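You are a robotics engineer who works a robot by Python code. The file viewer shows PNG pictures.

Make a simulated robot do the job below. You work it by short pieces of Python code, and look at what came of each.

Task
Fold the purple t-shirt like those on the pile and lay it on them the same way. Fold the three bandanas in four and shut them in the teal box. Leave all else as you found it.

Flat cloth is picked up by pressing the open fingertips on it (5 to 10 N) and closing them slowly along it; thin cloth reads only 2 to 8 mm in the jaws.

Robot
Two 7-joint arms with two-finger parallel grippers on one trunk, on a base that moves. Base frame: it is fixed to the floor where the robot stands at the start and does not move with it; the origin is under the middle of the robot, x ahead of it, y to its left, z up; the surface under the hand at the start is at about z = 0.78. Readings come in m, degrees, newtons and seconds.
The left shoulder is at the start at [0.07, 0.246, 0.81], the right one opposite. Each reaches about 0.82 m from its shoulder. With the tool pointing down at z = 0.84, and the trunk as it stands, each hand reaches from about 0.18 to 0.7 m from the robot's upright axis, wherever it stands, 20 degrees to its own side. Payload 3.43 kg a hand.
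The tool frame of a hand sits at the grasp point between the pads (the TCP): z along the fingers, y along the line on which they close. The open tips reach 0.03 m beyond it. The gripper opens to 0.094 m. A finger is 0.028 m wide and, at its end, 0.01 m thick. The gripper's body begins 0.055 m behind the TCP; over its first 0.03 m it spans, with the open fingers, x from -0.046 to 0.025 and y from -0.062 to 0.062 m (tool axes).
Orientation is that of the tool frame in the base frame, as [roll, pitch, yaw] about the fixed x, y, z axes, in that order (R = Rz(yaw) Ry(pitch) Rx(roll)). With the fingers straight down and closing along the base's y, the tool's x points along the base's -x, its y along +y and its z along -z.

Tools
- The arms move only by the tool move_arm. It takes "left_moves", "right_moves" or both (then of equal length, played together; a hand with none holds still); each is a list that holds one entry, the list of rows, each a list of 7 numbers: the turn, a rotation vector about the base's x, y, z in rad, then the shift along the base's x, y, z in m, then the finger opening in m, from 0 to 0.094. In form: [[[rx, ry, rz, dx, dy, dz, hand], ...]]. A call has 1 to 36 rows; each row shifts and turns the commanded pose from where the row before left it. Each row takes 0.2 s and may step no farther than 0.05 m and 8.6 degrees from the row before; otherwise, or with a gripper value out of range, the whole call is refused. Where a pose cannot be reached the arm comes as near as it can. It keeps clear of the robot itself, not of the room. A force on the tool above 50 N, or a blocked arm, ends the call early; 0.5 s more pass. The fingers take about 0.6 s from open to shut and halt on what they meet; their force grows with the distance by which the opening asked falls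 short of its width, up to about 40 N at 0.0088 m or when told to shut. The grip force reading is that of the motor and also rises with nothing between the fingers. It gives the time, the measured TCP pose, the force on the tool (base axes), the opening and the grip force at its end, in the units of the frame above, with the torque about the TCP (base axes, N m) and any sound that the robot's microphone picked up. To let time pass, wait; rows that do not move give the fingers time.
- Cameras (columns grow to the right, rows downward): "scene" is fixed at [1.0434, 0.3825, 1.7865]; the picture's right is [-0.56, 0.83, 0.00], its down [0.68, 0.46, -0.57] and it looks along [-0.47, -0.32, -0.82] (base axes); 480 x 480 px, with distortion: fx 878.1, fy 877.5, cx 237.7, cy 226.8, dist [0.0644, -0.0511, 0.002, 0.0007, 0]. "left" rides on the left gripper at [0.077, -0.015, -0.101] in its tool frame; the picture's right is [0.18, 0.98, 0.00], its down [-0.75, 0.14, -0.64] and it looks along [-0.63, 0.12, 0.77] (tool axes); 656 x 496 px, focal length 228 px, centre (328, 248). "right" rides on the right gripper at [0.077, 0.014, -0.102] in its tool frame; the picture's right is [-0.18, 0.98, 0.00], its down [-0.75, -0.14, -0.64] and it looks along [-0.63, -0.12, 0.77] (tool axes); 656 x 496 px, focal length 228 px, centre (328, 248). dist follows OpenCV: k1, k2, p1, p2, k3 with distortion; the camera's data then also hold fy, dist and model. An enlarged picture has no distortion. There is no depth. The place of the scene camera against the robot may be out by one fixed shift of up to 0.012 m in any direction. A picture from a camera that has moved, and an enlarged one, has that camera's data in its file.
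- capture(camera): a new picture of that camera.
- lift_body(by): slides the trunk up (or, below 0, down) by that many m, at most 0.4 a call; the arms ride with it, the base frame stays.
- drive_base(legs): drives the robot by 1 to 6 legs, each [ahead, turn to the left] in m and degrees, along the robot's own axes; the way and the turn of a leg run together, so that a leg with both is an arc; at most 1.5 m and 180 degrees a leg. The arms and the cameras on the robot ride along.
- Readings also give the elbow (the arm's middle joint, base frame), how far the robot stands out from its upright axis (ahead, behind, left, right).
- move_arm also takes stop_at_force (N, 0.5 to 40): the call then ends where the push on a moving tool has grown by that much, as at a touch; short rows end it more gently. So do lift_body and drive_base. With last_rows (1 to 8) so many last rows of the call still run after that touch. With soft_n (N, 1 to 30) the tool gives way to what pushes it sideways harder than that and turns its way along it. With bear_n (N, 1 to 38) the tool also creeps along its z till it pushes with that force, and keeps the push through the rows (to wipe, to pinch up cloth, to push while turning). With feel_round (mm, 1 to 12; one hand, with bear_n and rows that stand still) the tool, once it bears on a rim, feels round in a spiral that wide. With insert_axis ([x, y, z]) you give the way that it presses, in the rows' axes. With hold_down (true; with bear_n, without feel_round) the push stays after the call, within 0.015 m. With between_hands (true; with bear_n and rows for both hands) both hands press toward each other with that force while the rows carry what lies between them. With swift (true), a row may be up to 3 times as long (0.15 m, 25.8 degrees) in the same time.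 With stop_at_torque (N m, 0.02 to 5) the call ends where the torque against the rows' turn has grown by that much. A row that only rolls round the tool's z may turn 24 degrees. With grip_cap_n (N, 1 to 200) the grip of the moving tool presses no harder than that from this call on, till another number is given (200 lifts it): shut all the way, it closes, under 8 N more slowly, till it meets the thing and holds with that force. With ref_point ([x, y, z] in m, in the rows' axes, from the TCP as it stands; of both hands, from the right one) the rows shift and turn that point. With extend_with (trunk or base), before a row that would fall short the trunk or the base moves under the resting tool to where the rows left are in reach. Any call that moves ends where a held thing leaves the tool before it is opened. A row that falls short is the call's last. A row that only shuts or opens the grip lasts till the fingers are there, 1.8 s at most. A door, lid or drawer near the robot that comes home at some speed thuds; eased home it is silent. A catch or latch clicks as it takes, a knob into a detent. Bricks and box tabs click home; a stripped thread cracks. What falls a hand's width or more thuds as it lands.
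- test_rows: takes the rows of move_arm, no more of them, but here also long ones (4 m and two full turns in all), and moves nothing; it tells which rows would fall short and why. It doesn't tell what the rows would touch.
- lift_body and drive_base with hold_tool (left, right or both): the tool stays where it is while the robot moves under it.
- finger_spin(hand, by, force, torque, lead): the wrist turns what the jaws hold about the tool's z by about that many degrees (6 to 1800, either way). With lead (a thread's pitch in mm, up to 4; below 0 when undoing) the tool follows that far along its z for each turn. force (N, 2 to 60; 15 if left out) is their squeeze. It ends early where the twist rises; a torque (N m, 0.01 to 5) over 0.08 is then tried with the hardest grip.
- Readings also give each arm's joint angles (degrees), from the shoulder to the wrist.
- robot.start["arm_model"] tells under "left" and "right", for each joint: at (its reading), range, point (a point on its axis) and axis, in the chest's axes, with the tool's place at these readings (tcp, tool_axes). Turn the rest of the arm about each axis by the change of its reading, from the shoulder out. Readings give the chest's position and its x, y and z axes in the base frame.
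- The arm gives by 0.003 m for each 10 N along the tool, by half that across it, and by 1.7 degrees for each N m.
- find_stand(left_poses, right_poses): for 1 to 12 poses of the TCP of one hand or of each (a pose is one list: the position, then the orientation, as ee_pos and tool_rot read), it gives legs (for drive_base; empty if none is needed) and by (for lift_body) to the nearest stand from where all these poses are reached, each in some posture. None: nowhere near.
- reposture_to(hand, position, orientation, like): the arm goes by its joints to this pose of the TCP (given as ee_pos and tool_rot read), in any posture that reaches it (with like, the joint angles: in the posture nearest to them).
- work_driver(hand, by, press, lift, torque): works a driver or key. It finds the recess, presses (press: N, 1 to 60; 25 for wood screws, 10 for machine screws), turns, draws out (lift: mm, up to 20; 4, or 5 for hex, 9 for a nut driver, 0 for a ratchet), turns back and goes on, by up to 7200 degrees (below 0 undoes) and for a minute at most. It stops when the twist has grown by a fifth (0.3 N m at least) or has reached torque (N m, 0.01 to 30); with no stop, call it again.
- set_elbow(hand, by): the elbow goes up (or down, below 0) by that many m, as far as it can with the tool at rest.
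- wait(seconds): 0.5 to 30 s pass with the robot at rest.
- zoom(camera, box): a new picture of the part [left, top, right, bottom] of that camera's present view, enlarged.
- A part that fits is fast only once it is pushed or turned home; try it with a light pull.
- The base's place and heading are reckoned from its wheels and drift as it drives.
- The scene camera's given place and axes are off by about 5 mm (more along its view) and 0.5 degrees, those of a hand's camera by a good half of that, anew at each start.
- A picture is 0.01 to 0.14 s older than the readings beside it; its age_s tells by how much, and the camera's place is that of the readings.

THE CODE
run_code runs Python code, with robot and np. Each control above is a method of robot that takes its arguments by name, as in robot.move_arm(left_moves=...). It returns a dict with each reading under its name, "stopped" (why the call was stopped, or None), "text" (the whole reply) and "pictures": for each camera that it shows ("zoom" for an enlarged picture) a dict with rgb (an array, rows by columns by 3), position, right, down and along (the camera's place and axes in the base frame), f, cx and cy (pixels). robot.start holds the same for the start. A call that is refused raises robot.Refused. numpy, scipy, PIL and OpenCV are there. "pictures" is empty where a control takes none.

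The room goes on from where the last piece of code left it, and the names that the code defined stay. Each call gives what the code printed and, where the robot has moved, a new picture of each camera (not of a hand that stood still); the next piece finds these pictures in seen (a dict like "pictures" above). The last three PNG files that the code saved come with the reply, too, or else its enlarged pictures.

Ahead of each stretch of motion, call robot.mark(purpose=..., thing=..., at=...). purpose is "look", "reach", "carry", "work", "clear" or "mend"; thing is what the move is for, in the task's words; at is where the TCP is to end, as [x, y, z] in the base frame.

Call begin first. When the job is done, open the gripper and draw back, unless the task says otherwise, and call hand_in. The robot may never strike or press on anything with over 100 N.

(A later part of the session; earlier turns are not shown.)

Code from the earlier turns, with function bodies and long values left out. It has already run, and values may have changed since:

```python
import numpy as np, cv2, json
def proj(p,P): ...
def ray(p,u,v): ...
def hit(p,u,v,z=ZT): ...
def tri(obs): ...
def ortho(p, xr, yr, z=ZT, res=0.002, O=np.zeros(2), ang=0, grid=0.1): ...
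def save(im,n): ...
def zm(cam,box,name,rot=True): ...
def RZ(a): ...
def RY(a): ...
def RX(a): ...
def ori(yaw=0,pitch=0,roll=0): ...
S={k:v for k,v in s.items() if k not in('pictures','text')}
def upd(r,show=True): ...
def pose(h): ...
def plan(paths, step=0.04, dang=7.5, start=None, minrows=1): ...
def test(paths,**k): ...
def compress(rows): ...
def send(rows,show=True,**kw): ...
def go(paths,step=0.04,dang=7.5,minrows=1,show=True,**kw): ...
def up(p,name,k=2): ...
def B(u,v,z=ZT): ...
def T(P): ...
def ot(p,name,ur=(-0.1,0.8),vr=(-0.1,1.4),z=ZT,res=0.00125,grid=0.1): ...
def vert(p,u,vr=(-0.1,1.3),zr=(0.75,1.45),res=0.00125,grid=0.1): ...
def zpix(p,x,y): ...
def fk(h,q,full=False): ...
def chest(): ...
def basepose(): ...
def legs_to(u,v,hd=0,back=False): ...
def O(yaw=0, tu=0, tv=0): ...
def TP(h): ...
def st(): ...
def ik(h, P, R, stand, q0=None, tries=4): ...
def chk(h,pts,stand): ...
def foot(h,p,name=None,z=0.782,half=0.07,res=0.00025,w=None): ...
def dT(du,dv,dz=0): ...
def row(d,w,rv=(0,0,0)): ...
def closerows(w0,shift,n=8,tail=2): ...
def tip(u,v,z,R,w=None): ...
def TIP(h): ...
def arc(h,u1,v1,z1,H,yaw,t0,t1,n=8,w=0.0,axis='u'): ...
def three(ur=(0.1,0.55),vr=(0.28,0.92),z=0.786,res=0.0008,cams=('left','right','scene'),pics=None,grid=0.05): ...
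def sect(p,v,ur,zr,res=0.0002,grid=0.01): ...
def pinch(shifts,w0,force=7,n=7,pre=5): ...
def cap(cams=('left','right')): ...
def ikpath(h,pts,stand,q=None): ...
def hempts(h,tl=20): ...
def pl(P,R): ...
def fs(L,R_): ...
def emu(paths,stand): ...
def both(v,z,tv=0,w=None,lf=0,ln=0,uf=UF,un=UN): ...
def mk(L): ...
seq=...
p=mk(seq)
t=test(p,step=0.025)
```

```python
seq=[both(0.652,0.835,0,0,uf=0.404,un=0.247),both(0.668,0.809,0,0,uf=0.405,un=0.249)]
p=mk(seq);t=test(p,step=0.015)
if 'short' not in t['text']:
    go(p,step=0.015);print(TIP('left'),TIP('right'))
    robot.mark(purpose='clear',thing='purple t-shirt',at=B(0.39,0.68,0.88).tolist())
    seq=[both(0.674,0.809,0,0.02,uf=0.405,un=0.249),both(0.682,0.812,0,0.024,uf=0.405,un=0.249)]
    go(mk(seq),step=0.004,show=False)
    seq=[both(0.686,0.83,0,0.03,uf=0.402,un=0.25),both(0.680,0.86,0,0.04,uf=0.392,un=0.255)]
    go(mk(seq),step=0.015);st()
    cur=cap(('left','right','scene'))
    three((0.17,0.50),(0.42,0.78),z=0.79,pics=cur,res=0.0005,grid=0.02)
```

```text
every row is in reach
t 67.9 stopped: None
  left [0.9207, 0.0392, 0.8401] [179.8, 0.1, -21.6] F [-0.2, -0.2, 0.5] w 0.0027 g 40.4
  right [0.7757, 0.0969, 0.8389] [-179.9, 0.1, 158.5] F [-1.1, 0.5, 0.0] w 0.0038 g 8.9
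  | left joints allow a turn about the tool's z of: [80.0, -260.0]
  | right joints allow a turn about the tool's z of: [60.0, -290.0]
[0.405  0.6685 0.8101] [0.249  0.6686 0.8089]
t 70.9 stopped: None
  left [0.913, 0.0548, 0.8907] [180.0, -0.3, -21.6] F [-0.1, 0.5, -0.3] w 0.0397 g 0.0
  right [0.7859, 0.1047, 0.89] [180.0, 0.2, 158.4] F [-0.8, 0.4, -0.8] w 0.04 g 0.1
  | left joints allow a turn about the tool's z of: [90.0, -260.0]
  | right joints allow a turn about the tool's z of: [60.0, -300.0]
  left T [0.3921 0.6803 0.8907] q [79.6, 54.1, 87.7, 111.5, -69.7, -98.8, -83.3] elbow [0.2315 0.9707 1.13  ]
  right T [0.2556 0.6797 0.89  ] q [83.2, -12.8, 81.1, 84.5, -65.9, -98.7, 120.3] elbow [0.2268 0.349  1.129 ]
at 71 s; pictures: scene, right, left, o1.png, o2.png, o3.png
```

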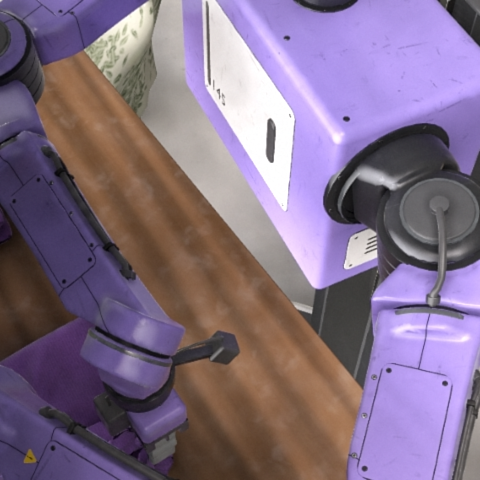

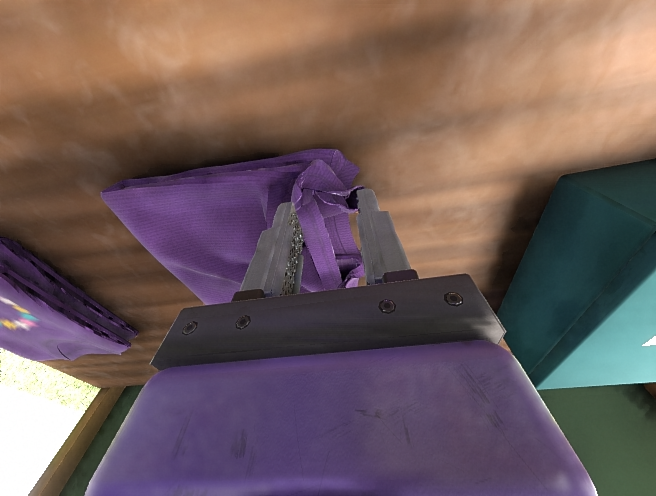

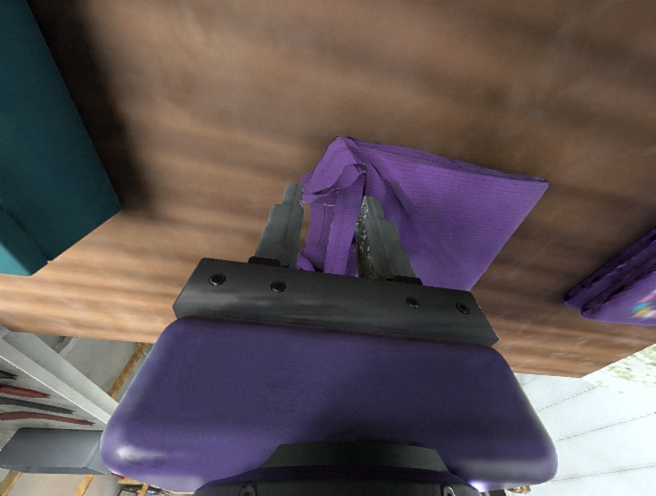

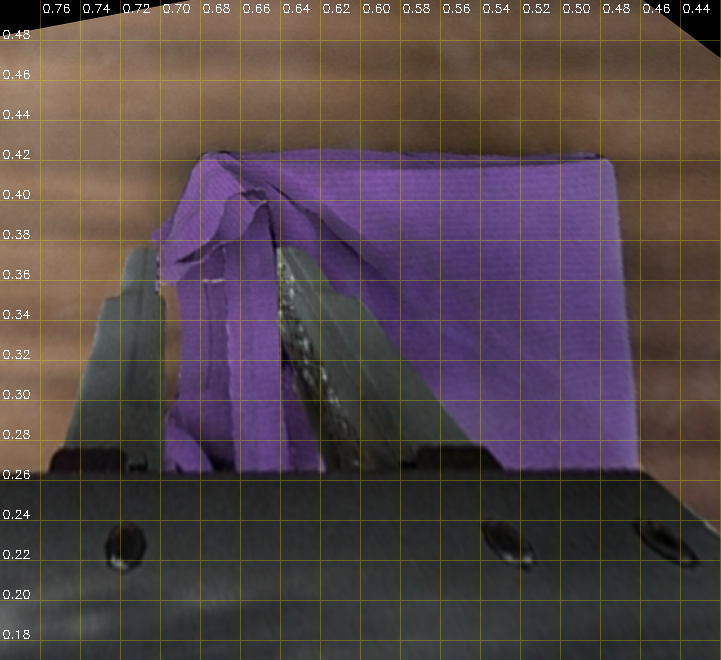

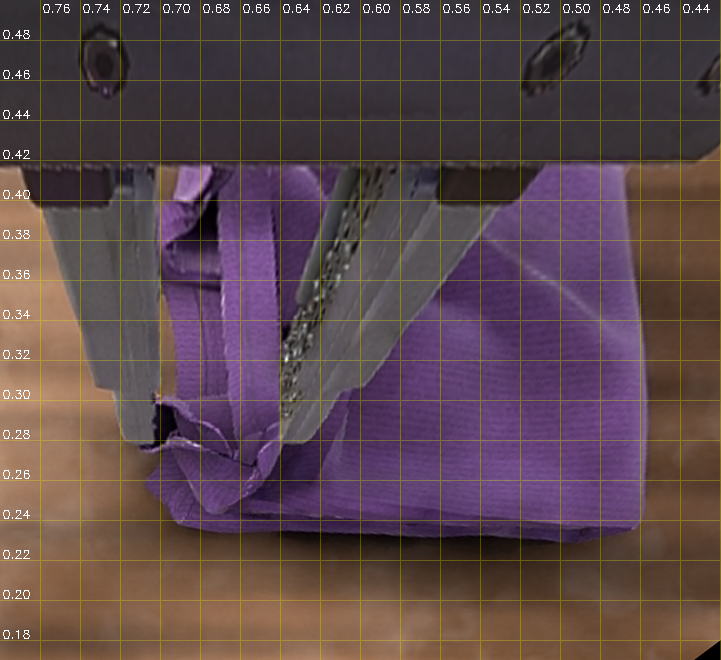

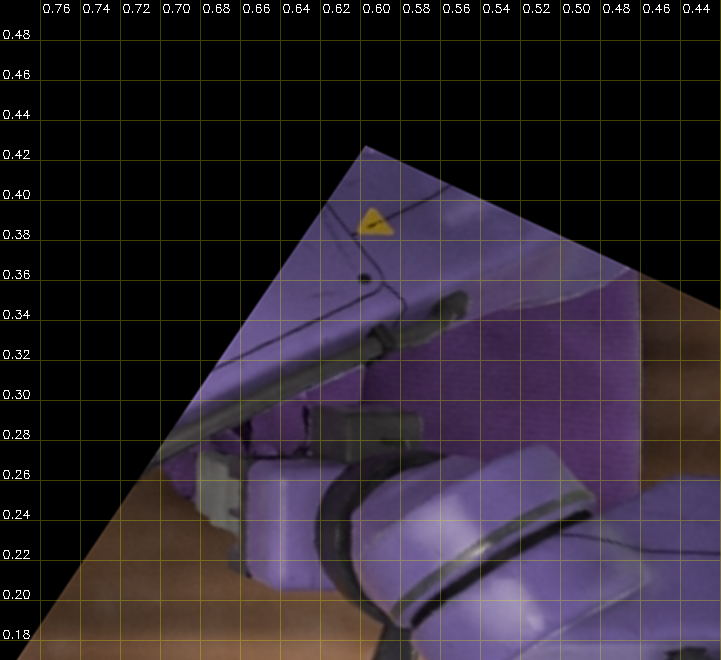

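```python
za=zm('right',[260,140,420,290],'z1.png');zb=zm('left',[250,120,410,280],'z2.png');zc=zm('scene',[70,380,200,480],'z3.png')
```

```text
at 71 s; pictures: z1.png, z2.png, z3.png
```

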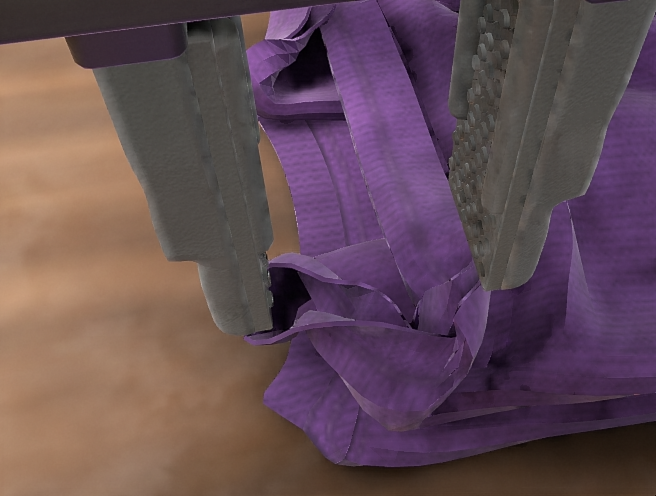

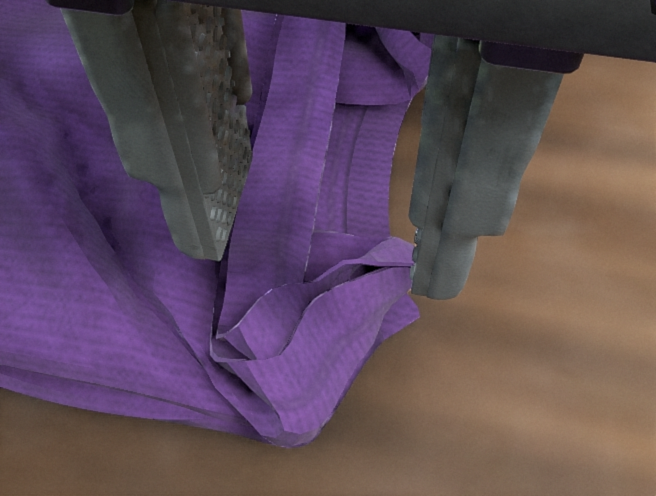

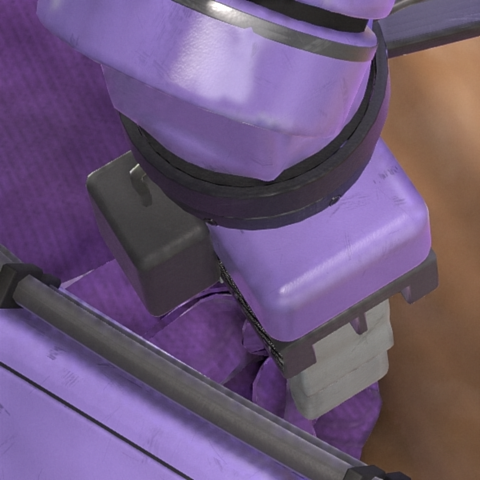

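```python
for lean in(30,22):
  for hd in(-8,-2,3,8):
    seq=[both(0.69,0.83,-lean,0.055,uf=0.393,un=0.256),both(0.684,0.795,-lean,0.055,uf=0.393,un=0.256),both(0.664,0.786,-lean,0,uf=0.393,un=0.256),both(0.62,0.88,0,0,uf=0.393,un=0.256)]
    pp=emu(mk(seq),(-0.0955,0.5515,hd,1.165));print(lean,hd,len(plan(pp,step=0.02)['left']));test(pp,step=0.02)
```

```text
30 -8 13
right hand would fall short: row 2, 3, 4, 5 (row 2: the arm would meet the robot's body; short by 0.006 m and 5.0 degrees; another posture of the arm reaches the last pose; with extend_with the robot looks for a place from which the rows are in reach)
30 -2 13
right hand would fall short: row 3, 4, 5 (row 3: the arm would meet the robot's body; short by 0.009 m and 6.0 degrees; another posture of the arm reaches the last pose; with extend_with the robot looks for a place from which the rows are in reach)
30 3 13
right hand would fall short: row 4, 5 (row 4: the arm would meet the robot's body; short by 0.008 m and 5.0 degrees; another posture of the arm reaches the last pose; with extend_with the robot looks for a place from which the rows are in reach)
30 8 15
every row is in reach
22 -8 12
right hand would fall short: row 2, 3, 4 (row 2: the arm would meet the robot's body; short by 0.008 m and 4.0 degrees; another posture of the arm reaches the last pose; with extend_with the robot looks for a place from which the rows are in reach)
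22 -2 12
right hand would fall short: row 3, 4 (row 3: the arm would meet the robot's body; short by 0.008 m and 4.0 degrees; another posture of the arm reaches the last pose; with extend_with the robot looks for a place from which the rows are in reach)
22 3 13
every row is in reach
22 8 15
every row is in reach
at 71 s; pictures: scene
```

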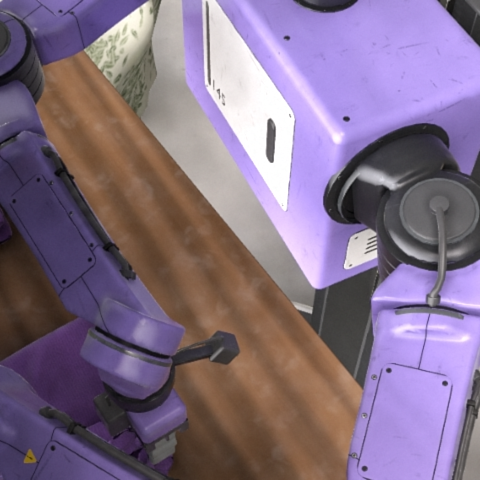

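```python
robot.mark(purpose='reach',thing='folded purple t-shirt, shoulder edge',at=B(0.393,0.70,0.82).tolist())
upd(robot.drive_base(legs=[[0,15]],hold_tool='both'),False);print(basepose(),TIP('left'),TIP('right'))
LEAN=25
def scoop(u,vface,zlow,w,yaw,lean,sgn=1,axis='v'):
    # outer finger (on the +sgn side) : inner edge of its tip at vface, its lowest point at zlow
    a=np.radians(lean);R=O(yaw,0,-sgn*lean) if axis=='v' else O(yaw,-sgn*lean,0)
    z=zlow+(0.008+w/2)*np.sin(a);c=vface-sgn*w/2*np.cos(a)
    return tip(u,c,z,R,w) if axis=='v' else tip(c,u,z,R,w)
p={'left':[scoop(0.393,0.716,0.815,0.058,-180,LEAN),scoop(0.393,0.712,0.792,0.058,-180,LEAN)],'right':[scoop(0.256,0.718,0.815,0.058,0,LEAN),scoop(0.256,0.714,0.792,0.058,0,LEAN)]}
t=test(p,step=0.02,dang=6)
if 'short' not in t['text']:
    go(p,step=0.02,dang=6);st()
    za=zm('right',[230,110,450,290],'z1.png');zb=zm('left',[210,110,430,290],'z2.png')
    save(np.hstack([ot(q,None,ur,(0.61,0.75),0.785,0.00025,0.02)[:555,:555] for q,ur in((zb,(0.32,0.46)),(za,(0.19,0.33)))]),'o1.png')
```

```text
(np.float64(-0.0896), np.float64(0.5463), np.float64(6.668685313568297)) [0.3928 0.6776 0.8601] [0.2561 0.6785 0.8598]
every row is in reach
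t 76.4 stopped: None
  left [0.9201, 0.0712, 0.8347] [155.1, -0.1, -21.7] F [-0.7, -0.1, 1.2] w 0.0586 g 0.1
  right [0.7937, 0.1238, 0.8349] [-154.9, 0.0, 158.2] F [-0.2, 0.7, 1.9] w 0.0578 g 0.1
  | left joints allow a turn about the tool's z of: [50.0, -360.0]
  | right joints allow a turn about the tool's z of: [40.0, -330.0]
  left T [0.3927 0.6981 0.8347] q [63.8, 41.3, 97.8, 93.5, -70.0, -76.0, -118.6] elbow [0.1425 0.9945 1.067 ]
  right T [0.2558 0.7003 0.8349] q [84.4, -20.6, 66.3, 66.6, -46.7, -113.9, 131.5] elbow [0.2491 0.4687 1.1299]
at 76 s; pictures: scene, right, left, z1.png, z2.png, o1.png
```

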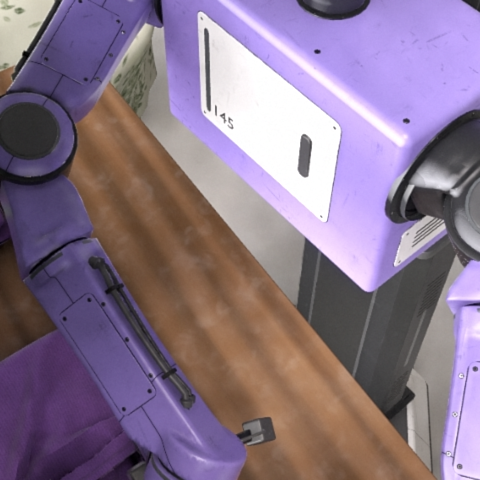

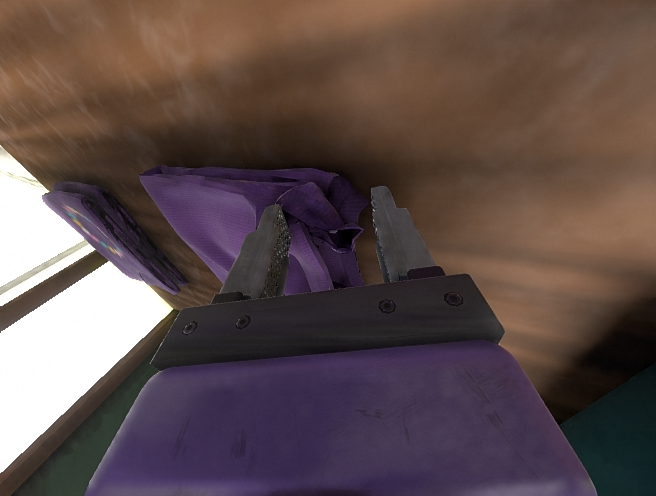

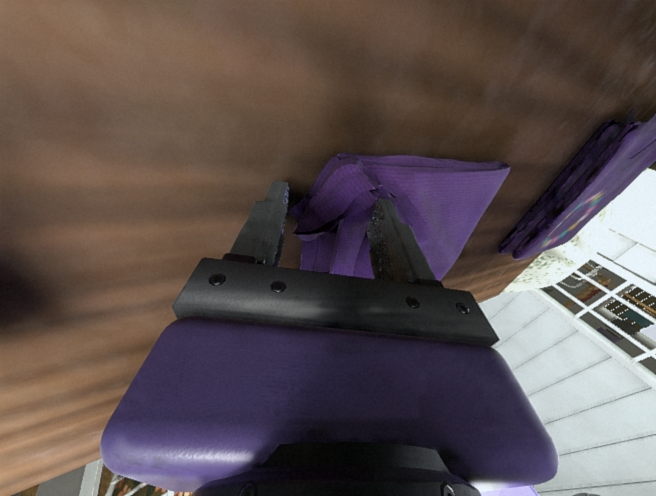

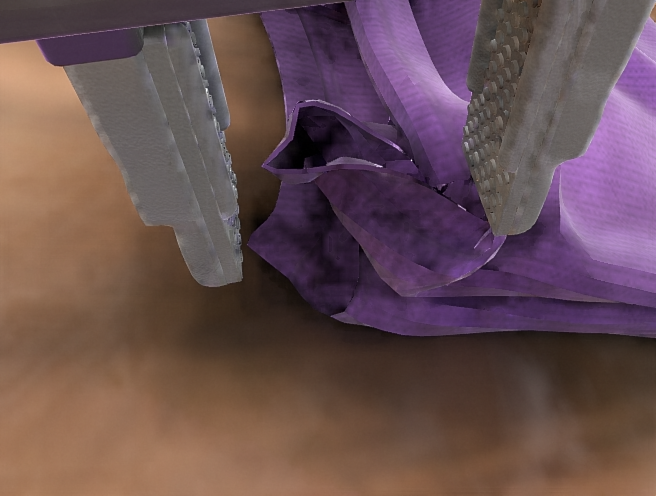

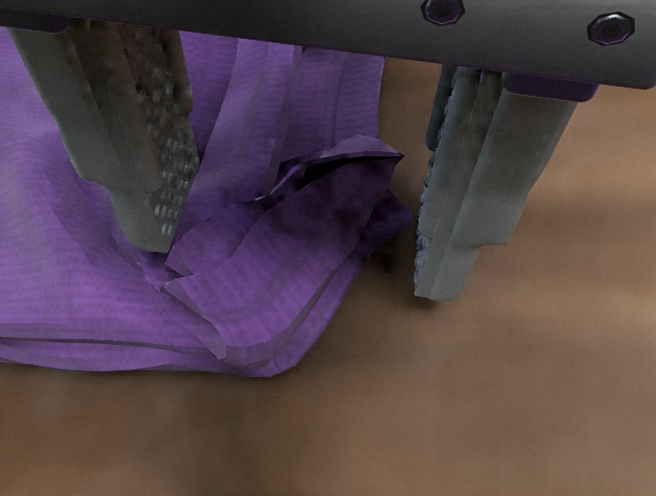

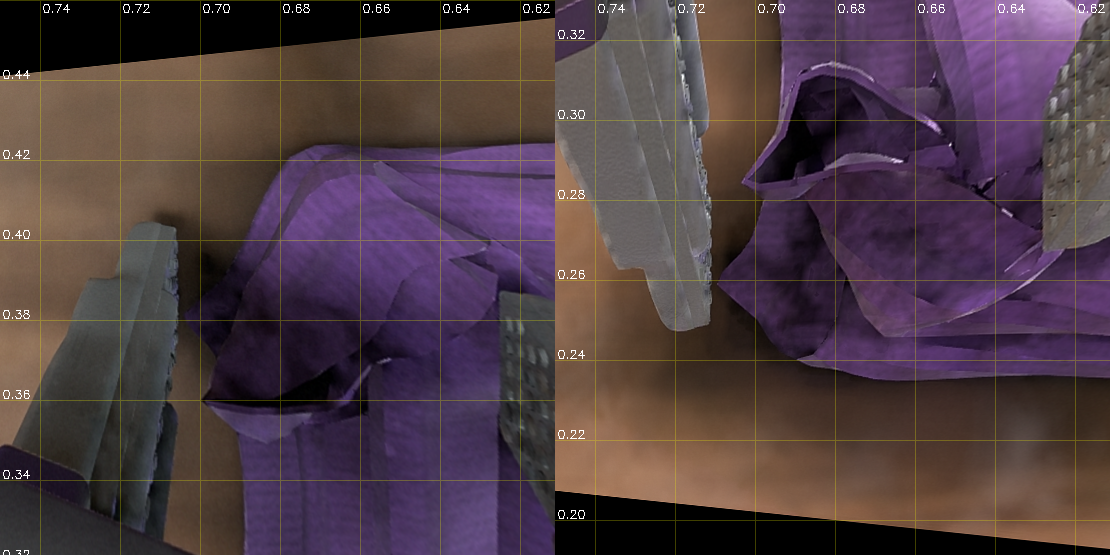

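```python
p={'left':[scoop(0.390,0.713,0.784,0.058,-180,LEAN)],'right':[scoop(0.258,0.716,0.784,0.058,0,LEAN)]}
go(p,step=0.01,show=False)
hs=('left','right')
r=send({h:[row([0,0,0],0.058)]*5 for h in hs},show=False,bear_n=4)
print('touch',{h:(TIP(h),S[h+'_wrist_force']) for h in hs},r['stopped'])
def scooprows(w0,w1,lean,dirv,n=10):
    a=np.radians(lean);dw=(w0-w1)/n;out=[]
    for i in range(n): out.append(row(dirv*(dw/2*np.cos(a))+np.array([0,0,-dw/2*np.sin(a)]),w0-dw*(i+1)))
    return out+[row([0,0,0],w1/2)]+[row([0,0,0],0)]*3
r=send({h:scooprows(0.058,0.012,LEAN,dT(0,-1.1)) for h in hs},bear_n=5);print(TIP('left'),TIP('right'))
za=zm('right',[230,110,450,290],'z1.png');zb=zm('left',[210,110,430,290],'z2.png')
```

```text
touch {'left': (array([0.3905, 0.686 , 0.7973]), [-1.1, 0.3, 0.9]), 'right': (array([0.258 , 0.6885, 0.7974]), [0.1, 0.3, 1.3])} None
t 86.6 stopped: None
  left [0.9105, 0.0522, 0.8173] [154.6, 0.1, -21.8] F [-0.7, 1.5, 4.6] w 0.0078 g 7.0
  right [0.788, 0.1047, 0.8177] [-154.9, 0.2, 158.6] F [0.0, 1.0, 4.8] w 0.0065 g 6.2
  | left joints allow a turn about the tool's z of: [50.0, -360.0]
  | right joints allow a turn about the tool's z of: [50.0, -330.0]
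[0.3907 0.6641 0.7902] [0.2577 0.6678 0.7905]
at 87 s; pictures: scene, right, left, z1.png, z2.png
```

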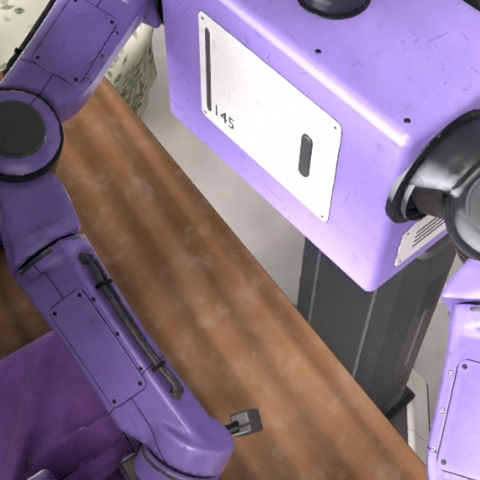

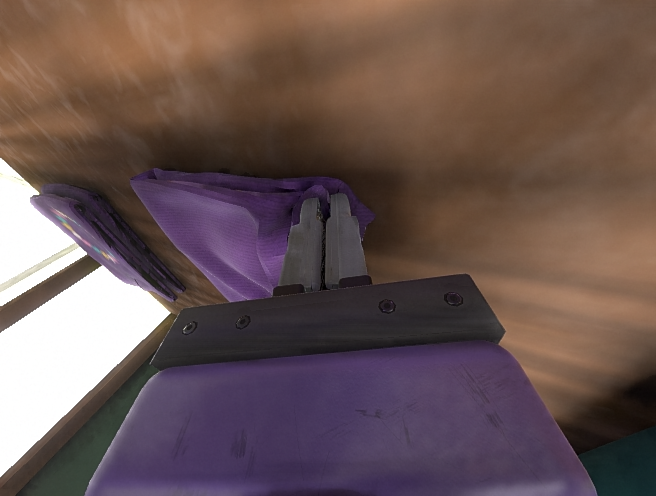

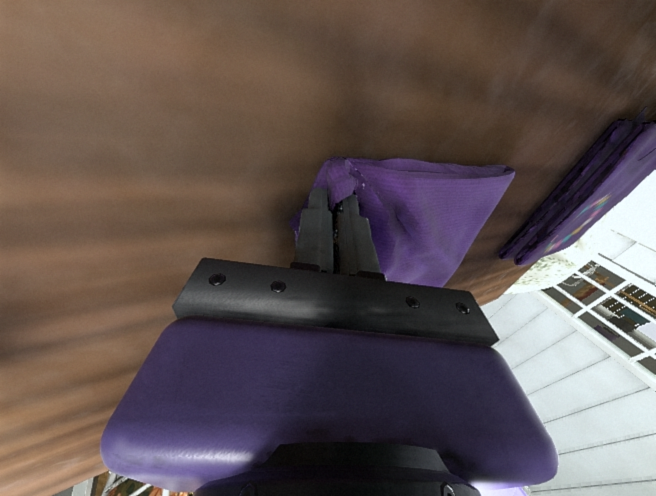

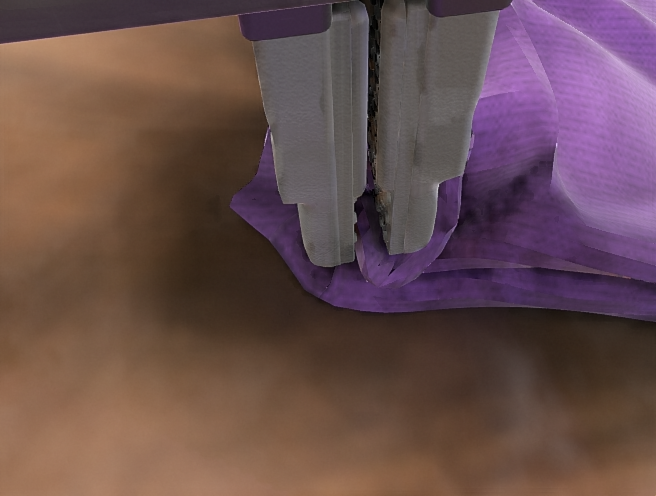

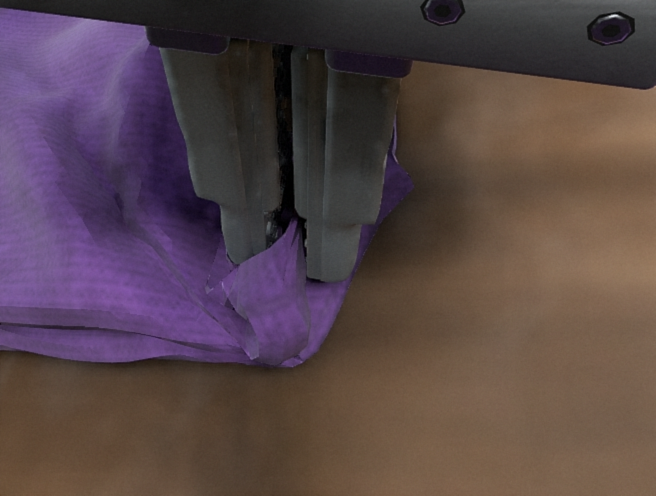

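```python
robot.mark(purpose='mend',thing='folded purple t-shirt, grip anew with the shoulders',at=B(0.39,0.69,0.825).tolist())
p={'left':[scoop(0.389,0.680,0.792,0.024,-180,LEAN),scoop(0.387,0.696,0.790,0.044,-180,LEAN)],'right':[scoop(0.258,0.684,0.792,0.024,0,LEAN),scoop(0.258,0.700,0.790,0.044,0,LEAN)]}
go(p,step=0.004);print(TIP('left'),TIP('right'))
za=zm('right',[230,110,450,290],'z1.png');zb=zm('left',[210,110,430,290],'z2.png')
save(np.hstack([ot(q,None,ur,(0.61,0.75),0.785,0.00025,0.02)[:555,:555] for q,ur in((zb,(0.32,0.46)),(za,(0.19,0.33)))]),'o1.png')
```

```text
t 88.2 stopped: None
  left [0.9108, 0.0637, 0.8277] [155.6, 0.0, -21.8] F [-1.1, -0.1, 0.6] w 0.0437 g 0.1
  right [0.7932, 0.1145, 0.8286] [-155.0, -0.1, 158.1] F [-0.1, 0.7, 1.9] w 0.0435 g 0.1
  | left joints allow a turn about the tool's z of: [50.0, -360.0]
  | right joints allow a turn about the tool's z of: [50.0, -330.0]
[0.3868 0.6753 0.8004] [0.2586 0.6788 0.8014]
at 88 s; pictures: scene, right, left, z1.png, z2.png, o1.png
```

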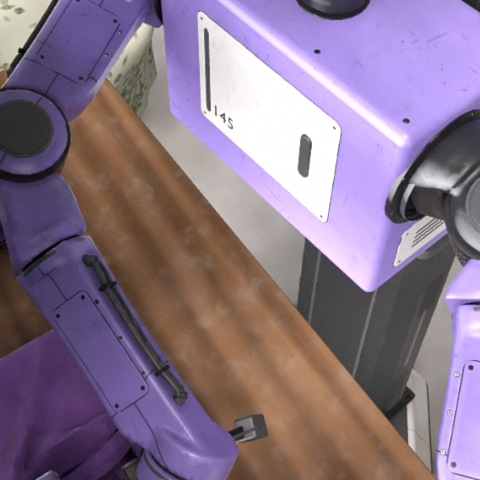

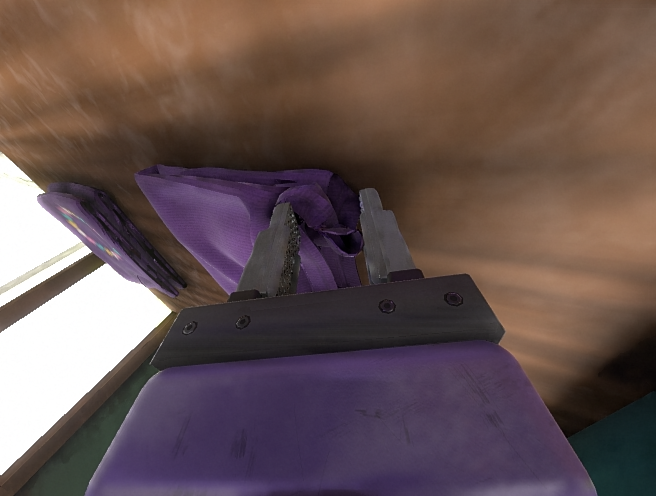

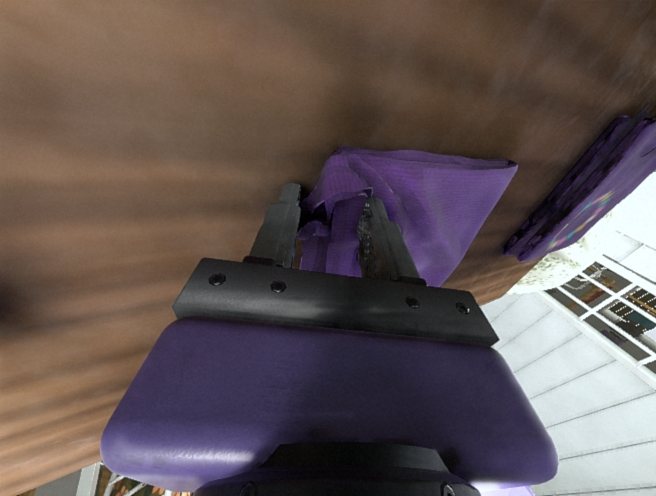

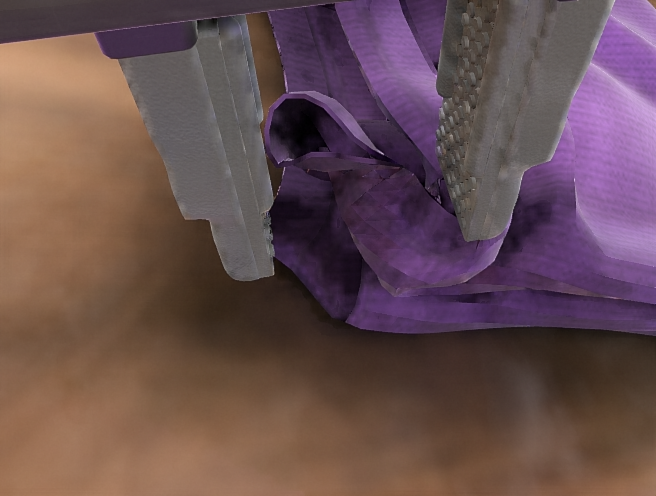

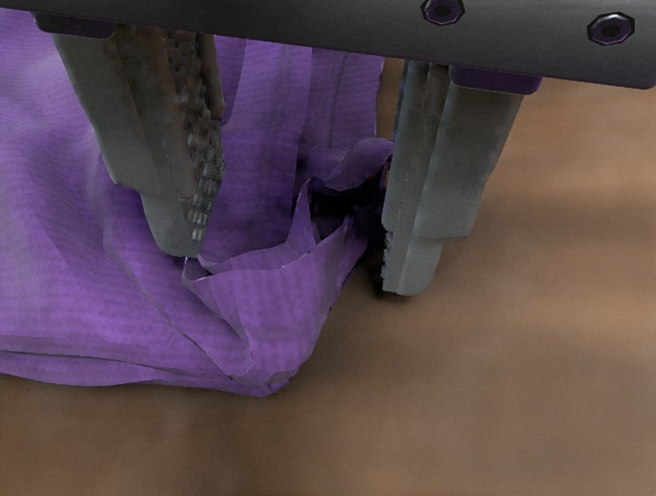

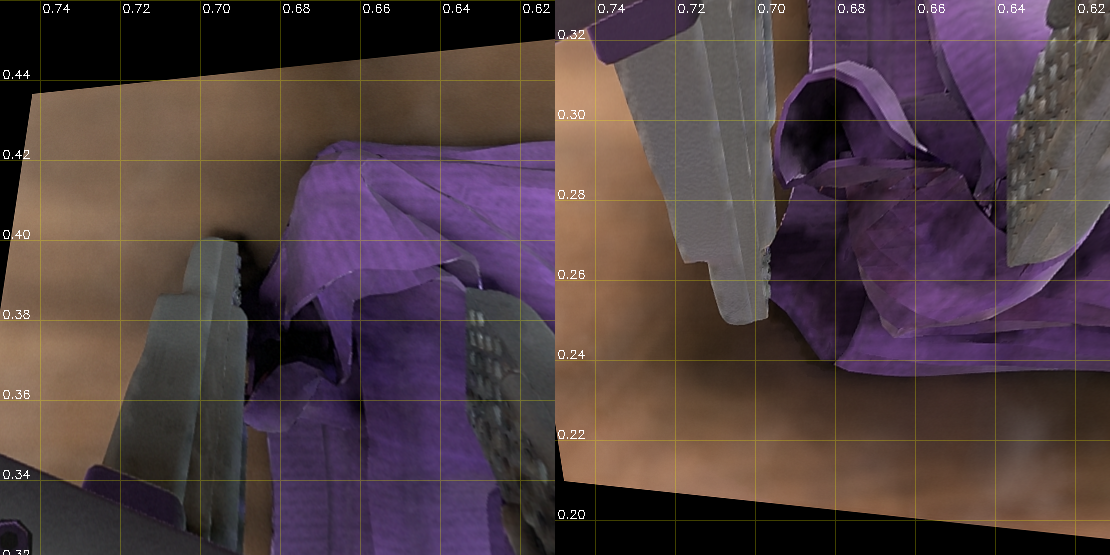

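```python
p={'left':[scoop(0.384,0.689,0.783,0.046,-180,LEAN)],'right':[scoop(0.258,0.693,0.783,0.046,0,LEAN)]}
go(p,step=0.006,show=False)
r=send({h:[row([0,0,-0.001],0.046)]*2+[row([0,0,0],0.046)]*3 for h in hs},show=False,bear_n=8)
print('touch',{h:(TIP(h),S[h+'_wrist_force'],S[h+'_ft_torque']) for h in hs},r['stopped'])
za=zm('right',[230,110,450,290],'z1.png');zb=zm('left',[210,110,430,290],'z2.png')
```

```text
touch {'left': (array([0.3838, 0.667 , 0.794 ]), [0.5, 0.6, 8.1], [0.12, -0.15, 0.03]), 'right': (array([0.2571, 0.6715, 0.794 ]), [-0.6, -1.4, 11.6], [0.06, -0.06, 0.03])} None
at 91 s; pictures: scene, right, left, z1.png, z2.png
```

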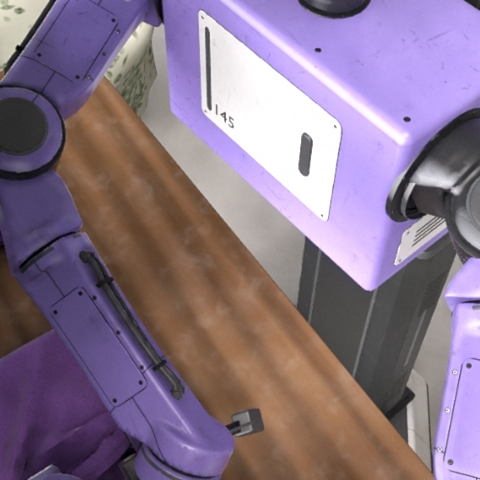

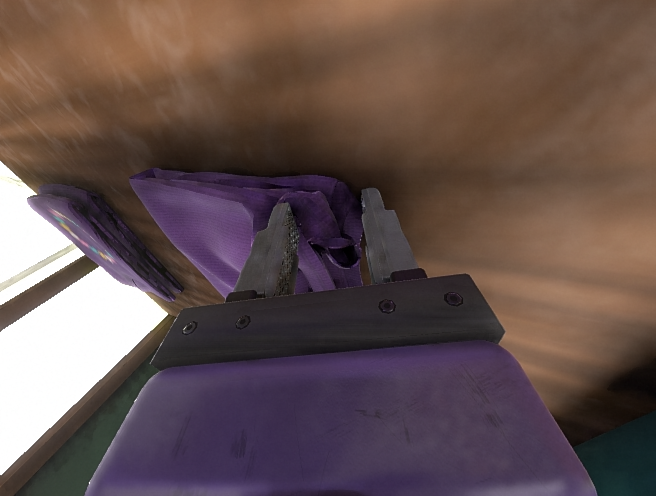

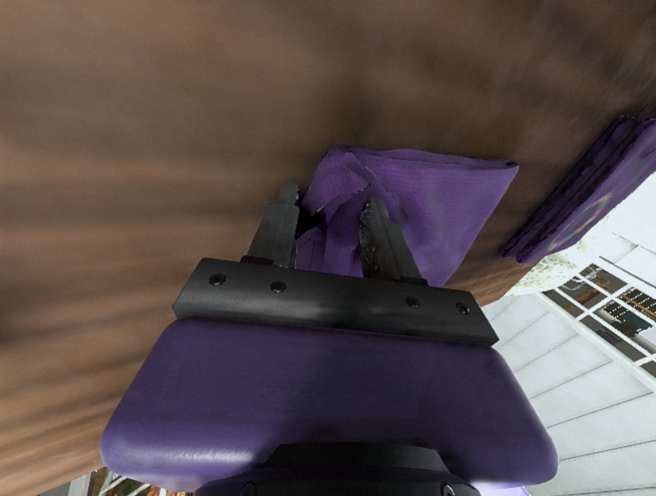

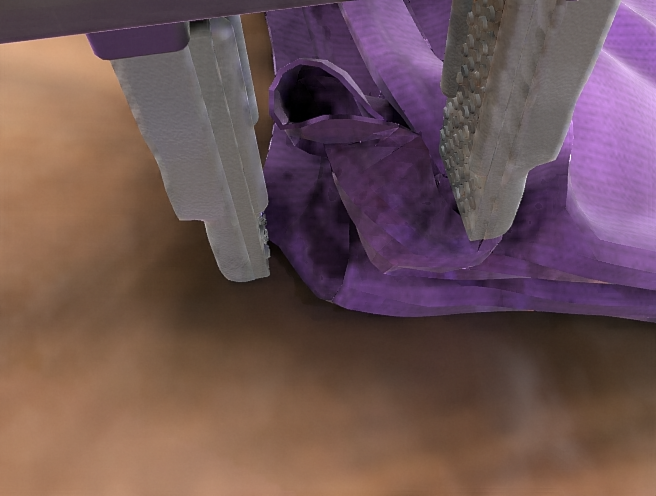

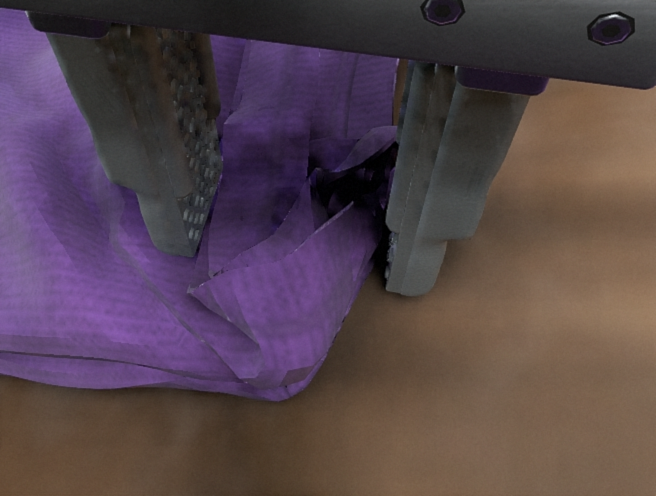

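```python
r=send({h:scooprows(0.046,0.010,LEAN,dT(0,-1.15),n=8) for h in hs},bear_n=9);print(TIP('left'),TIP('right'))
za=zm('right',[230,110,450,290],'z1.png');zb=zm('left',[210,110,430,290],'z2.png')
```

```text
t 98.4 stopped: None
  left [0.8981, 0.041, 0.8152] [154.7, 0.0, -21.3] F [-0.4, 1.9, 9.2] w 0.007 g 11.2
  right [0.7825, 0.0925, 0.8153] [-155.3, 0.0, 158.5] F [0.5, 1.4, 8.0] w 0.0065 g 6.3
  | left joints allow a turn about the tool's z of: [50.0, -360.0]
  | right joints allow a turn about the tool's z of: [50.0, -330.0]
[0.3835 0.6491 0.7881] [0.257  0.6546 0.788 ]
at 98 s; pictures: scene, right, left, z1.png, z2.png
```

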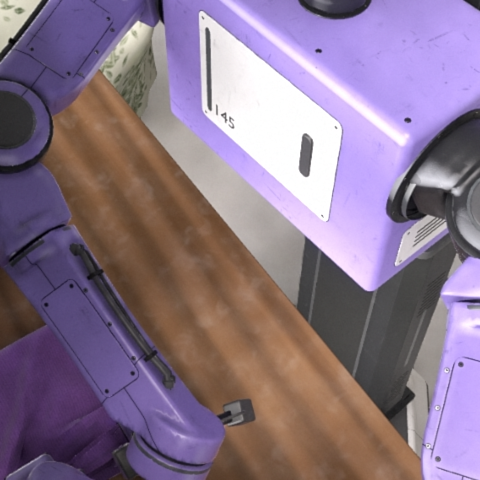

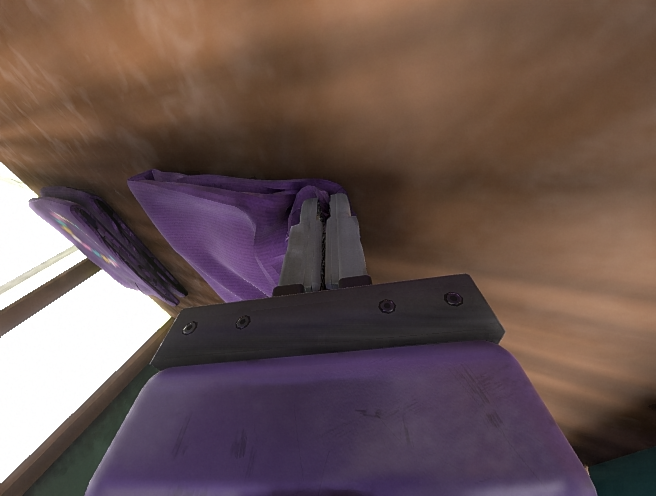

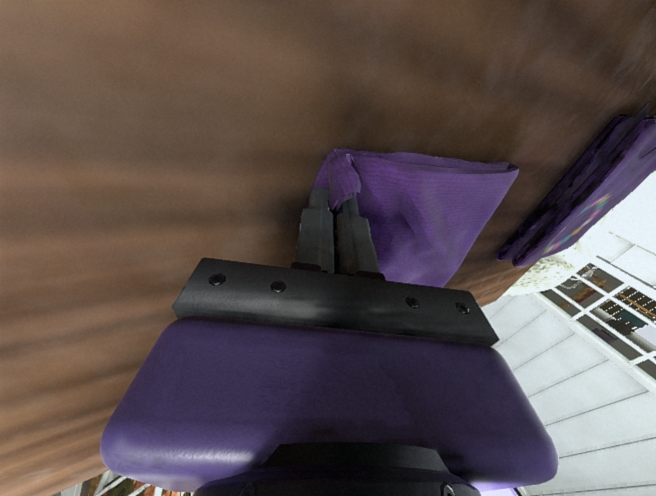

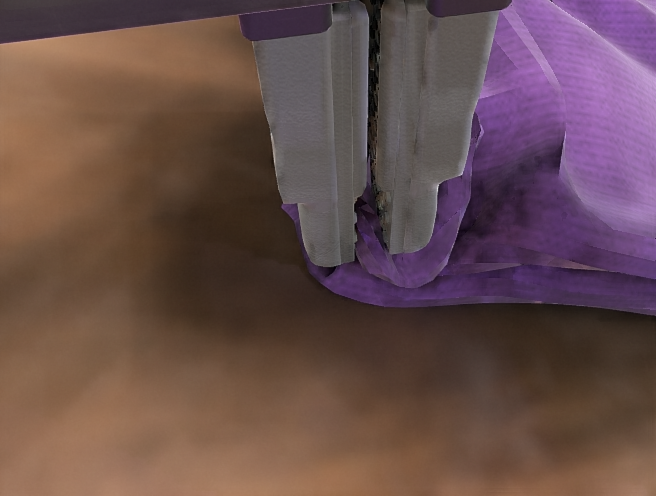

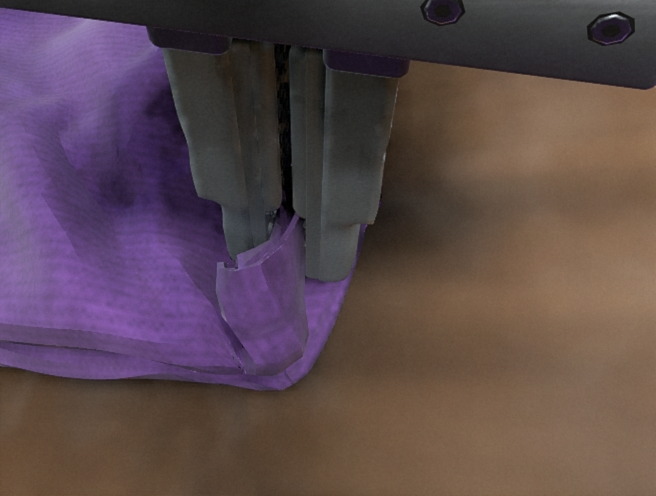

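```python
robot.mark(purpose='carry',thing='folded purple t-shirt',at=B(0.385,0.66,0.85).tolist())
a=TIP('left');b=TIP('right')
p={'left':[tip(a[0],a[1],0.82,O(-180,0,-15),0)],'right':[tip(b[0],b[1],0.82,O(0,0,-15),0)]}
go(p,step=0.01)
za=zm('right',[230,110,450,290],'z1.png');zb=zm('left',[210,110,430,290],'z2.png')
```

```text
t 99.9 stopped: None
  left [0.8971, 0.0357, 0.8446] [164.9, 0.0, -21.7] F [-0.7, 0.3, 0.2] w 0.0062 g 7.3
  right [0.7812, 0.0873, 0.8469] [-164.8, -0.1, 158.4] F [-0.6, 0.7, 0.2] w 0.0035 g 39.8
  | left joints allow a turn about the tool's z of: [70.0, -360.0]
  | right joints allow a turn about the tool's z of: [60.0, -330.0]
at 100 s; pictures: scene, right, left, z1.png, z2.png
```

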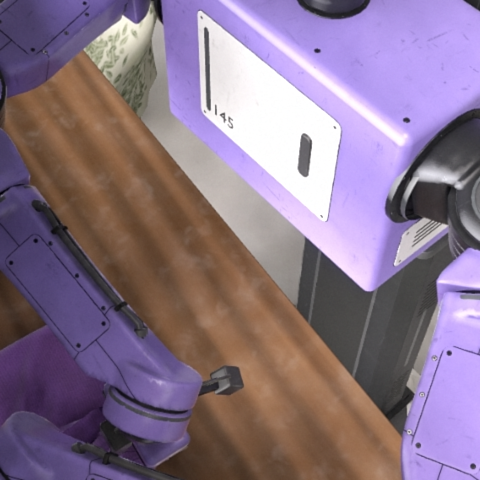

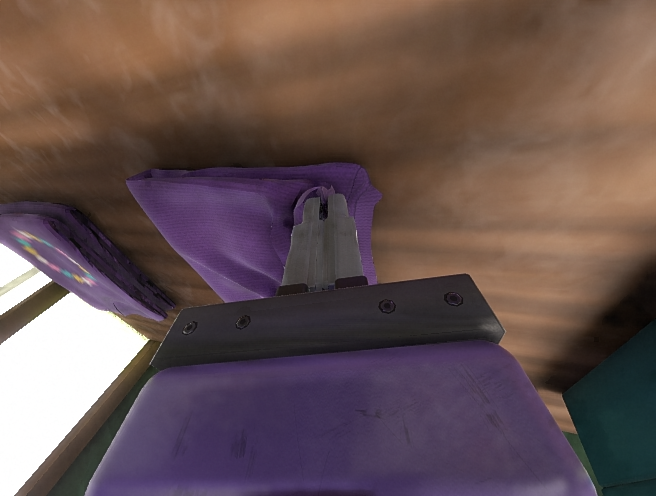

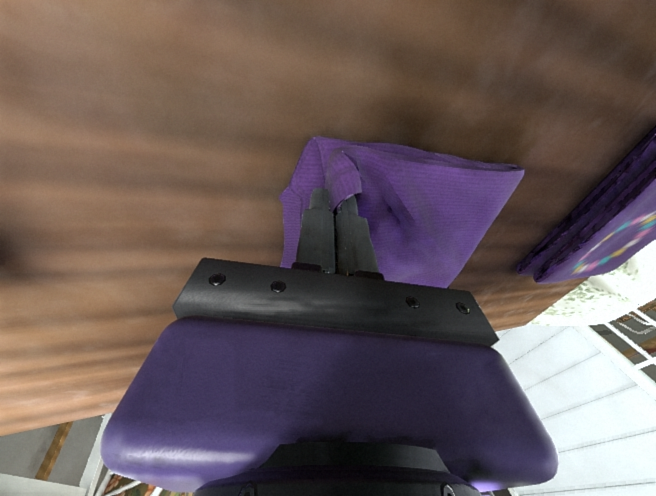

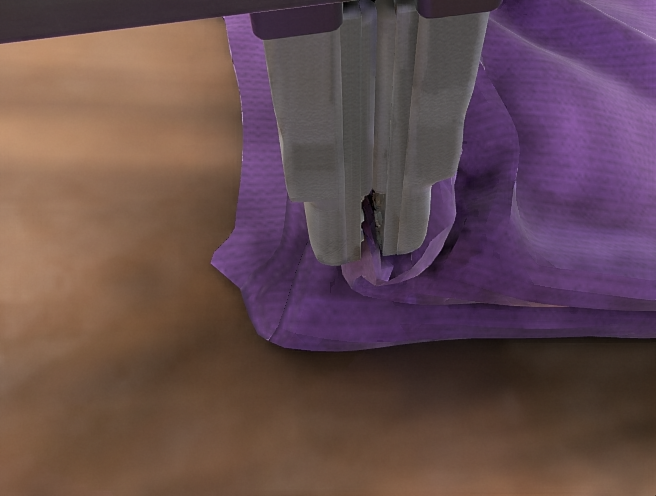

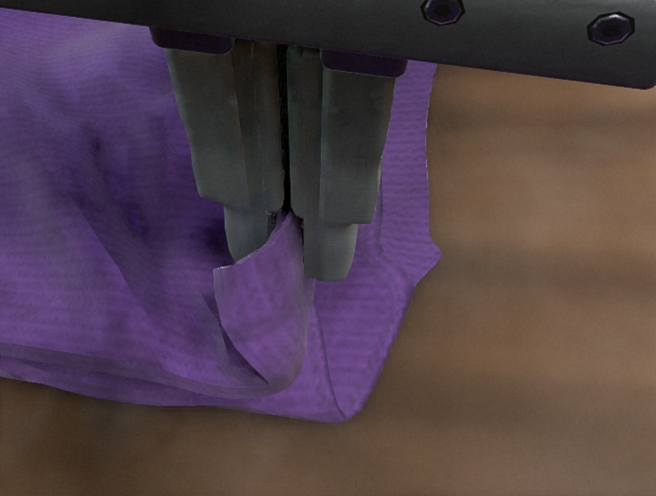

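```python
robot.mark(purpose='mend',thing='folded purple t-shirt, lay the hem back',at=B(0.395,0.68,0.835).tolist())
three((0.17,0.50),(0.42,0.78),z=0.787,cams=('left','right'),res=0.0005,grid=0.02)
seq=[both(0.668,0.818,-15,0,uf=0.393,un=0.254),both(0.678,0.805,-15,0,uf=0.398,un=0.252)]
p=mk(seq);t=test(p,step=0.008)
if 'short' not in t['text']:
    go(p,step=0.008);print(TIP('left'),TIP('right'))
    cur=cap()
    three((0.17,0.50),(0.42,0.78),z=0.787,cams=('left','right'),pics=cur,res=0.0005,grid=0.02)
```

```text
every row is in reach
t 101.5 stopped: None
  left [0.9198, 0.0577, 0.8342] [164.8, 0.1, -21.7] F [-1.4, -0.3, 0.6] w 0.0062 g 8.4
  right [0.7849, 0.1108, 0.8333] [-164.8, -0.1, 158.5] F [0.1, 0.1, 1.0] w 0.0035 g 39.9
  | left joints allow a turn about the tool's z of: [60.0, -360.0]
  | right joints allow a turn about the tool's z of: [50.0, -320.0]
[0.3973 0.6776 0.8052] [0.2524 0.6771 0.8043]
at 101 s; pictures: scene, right, left, o1.png, o2.png
```

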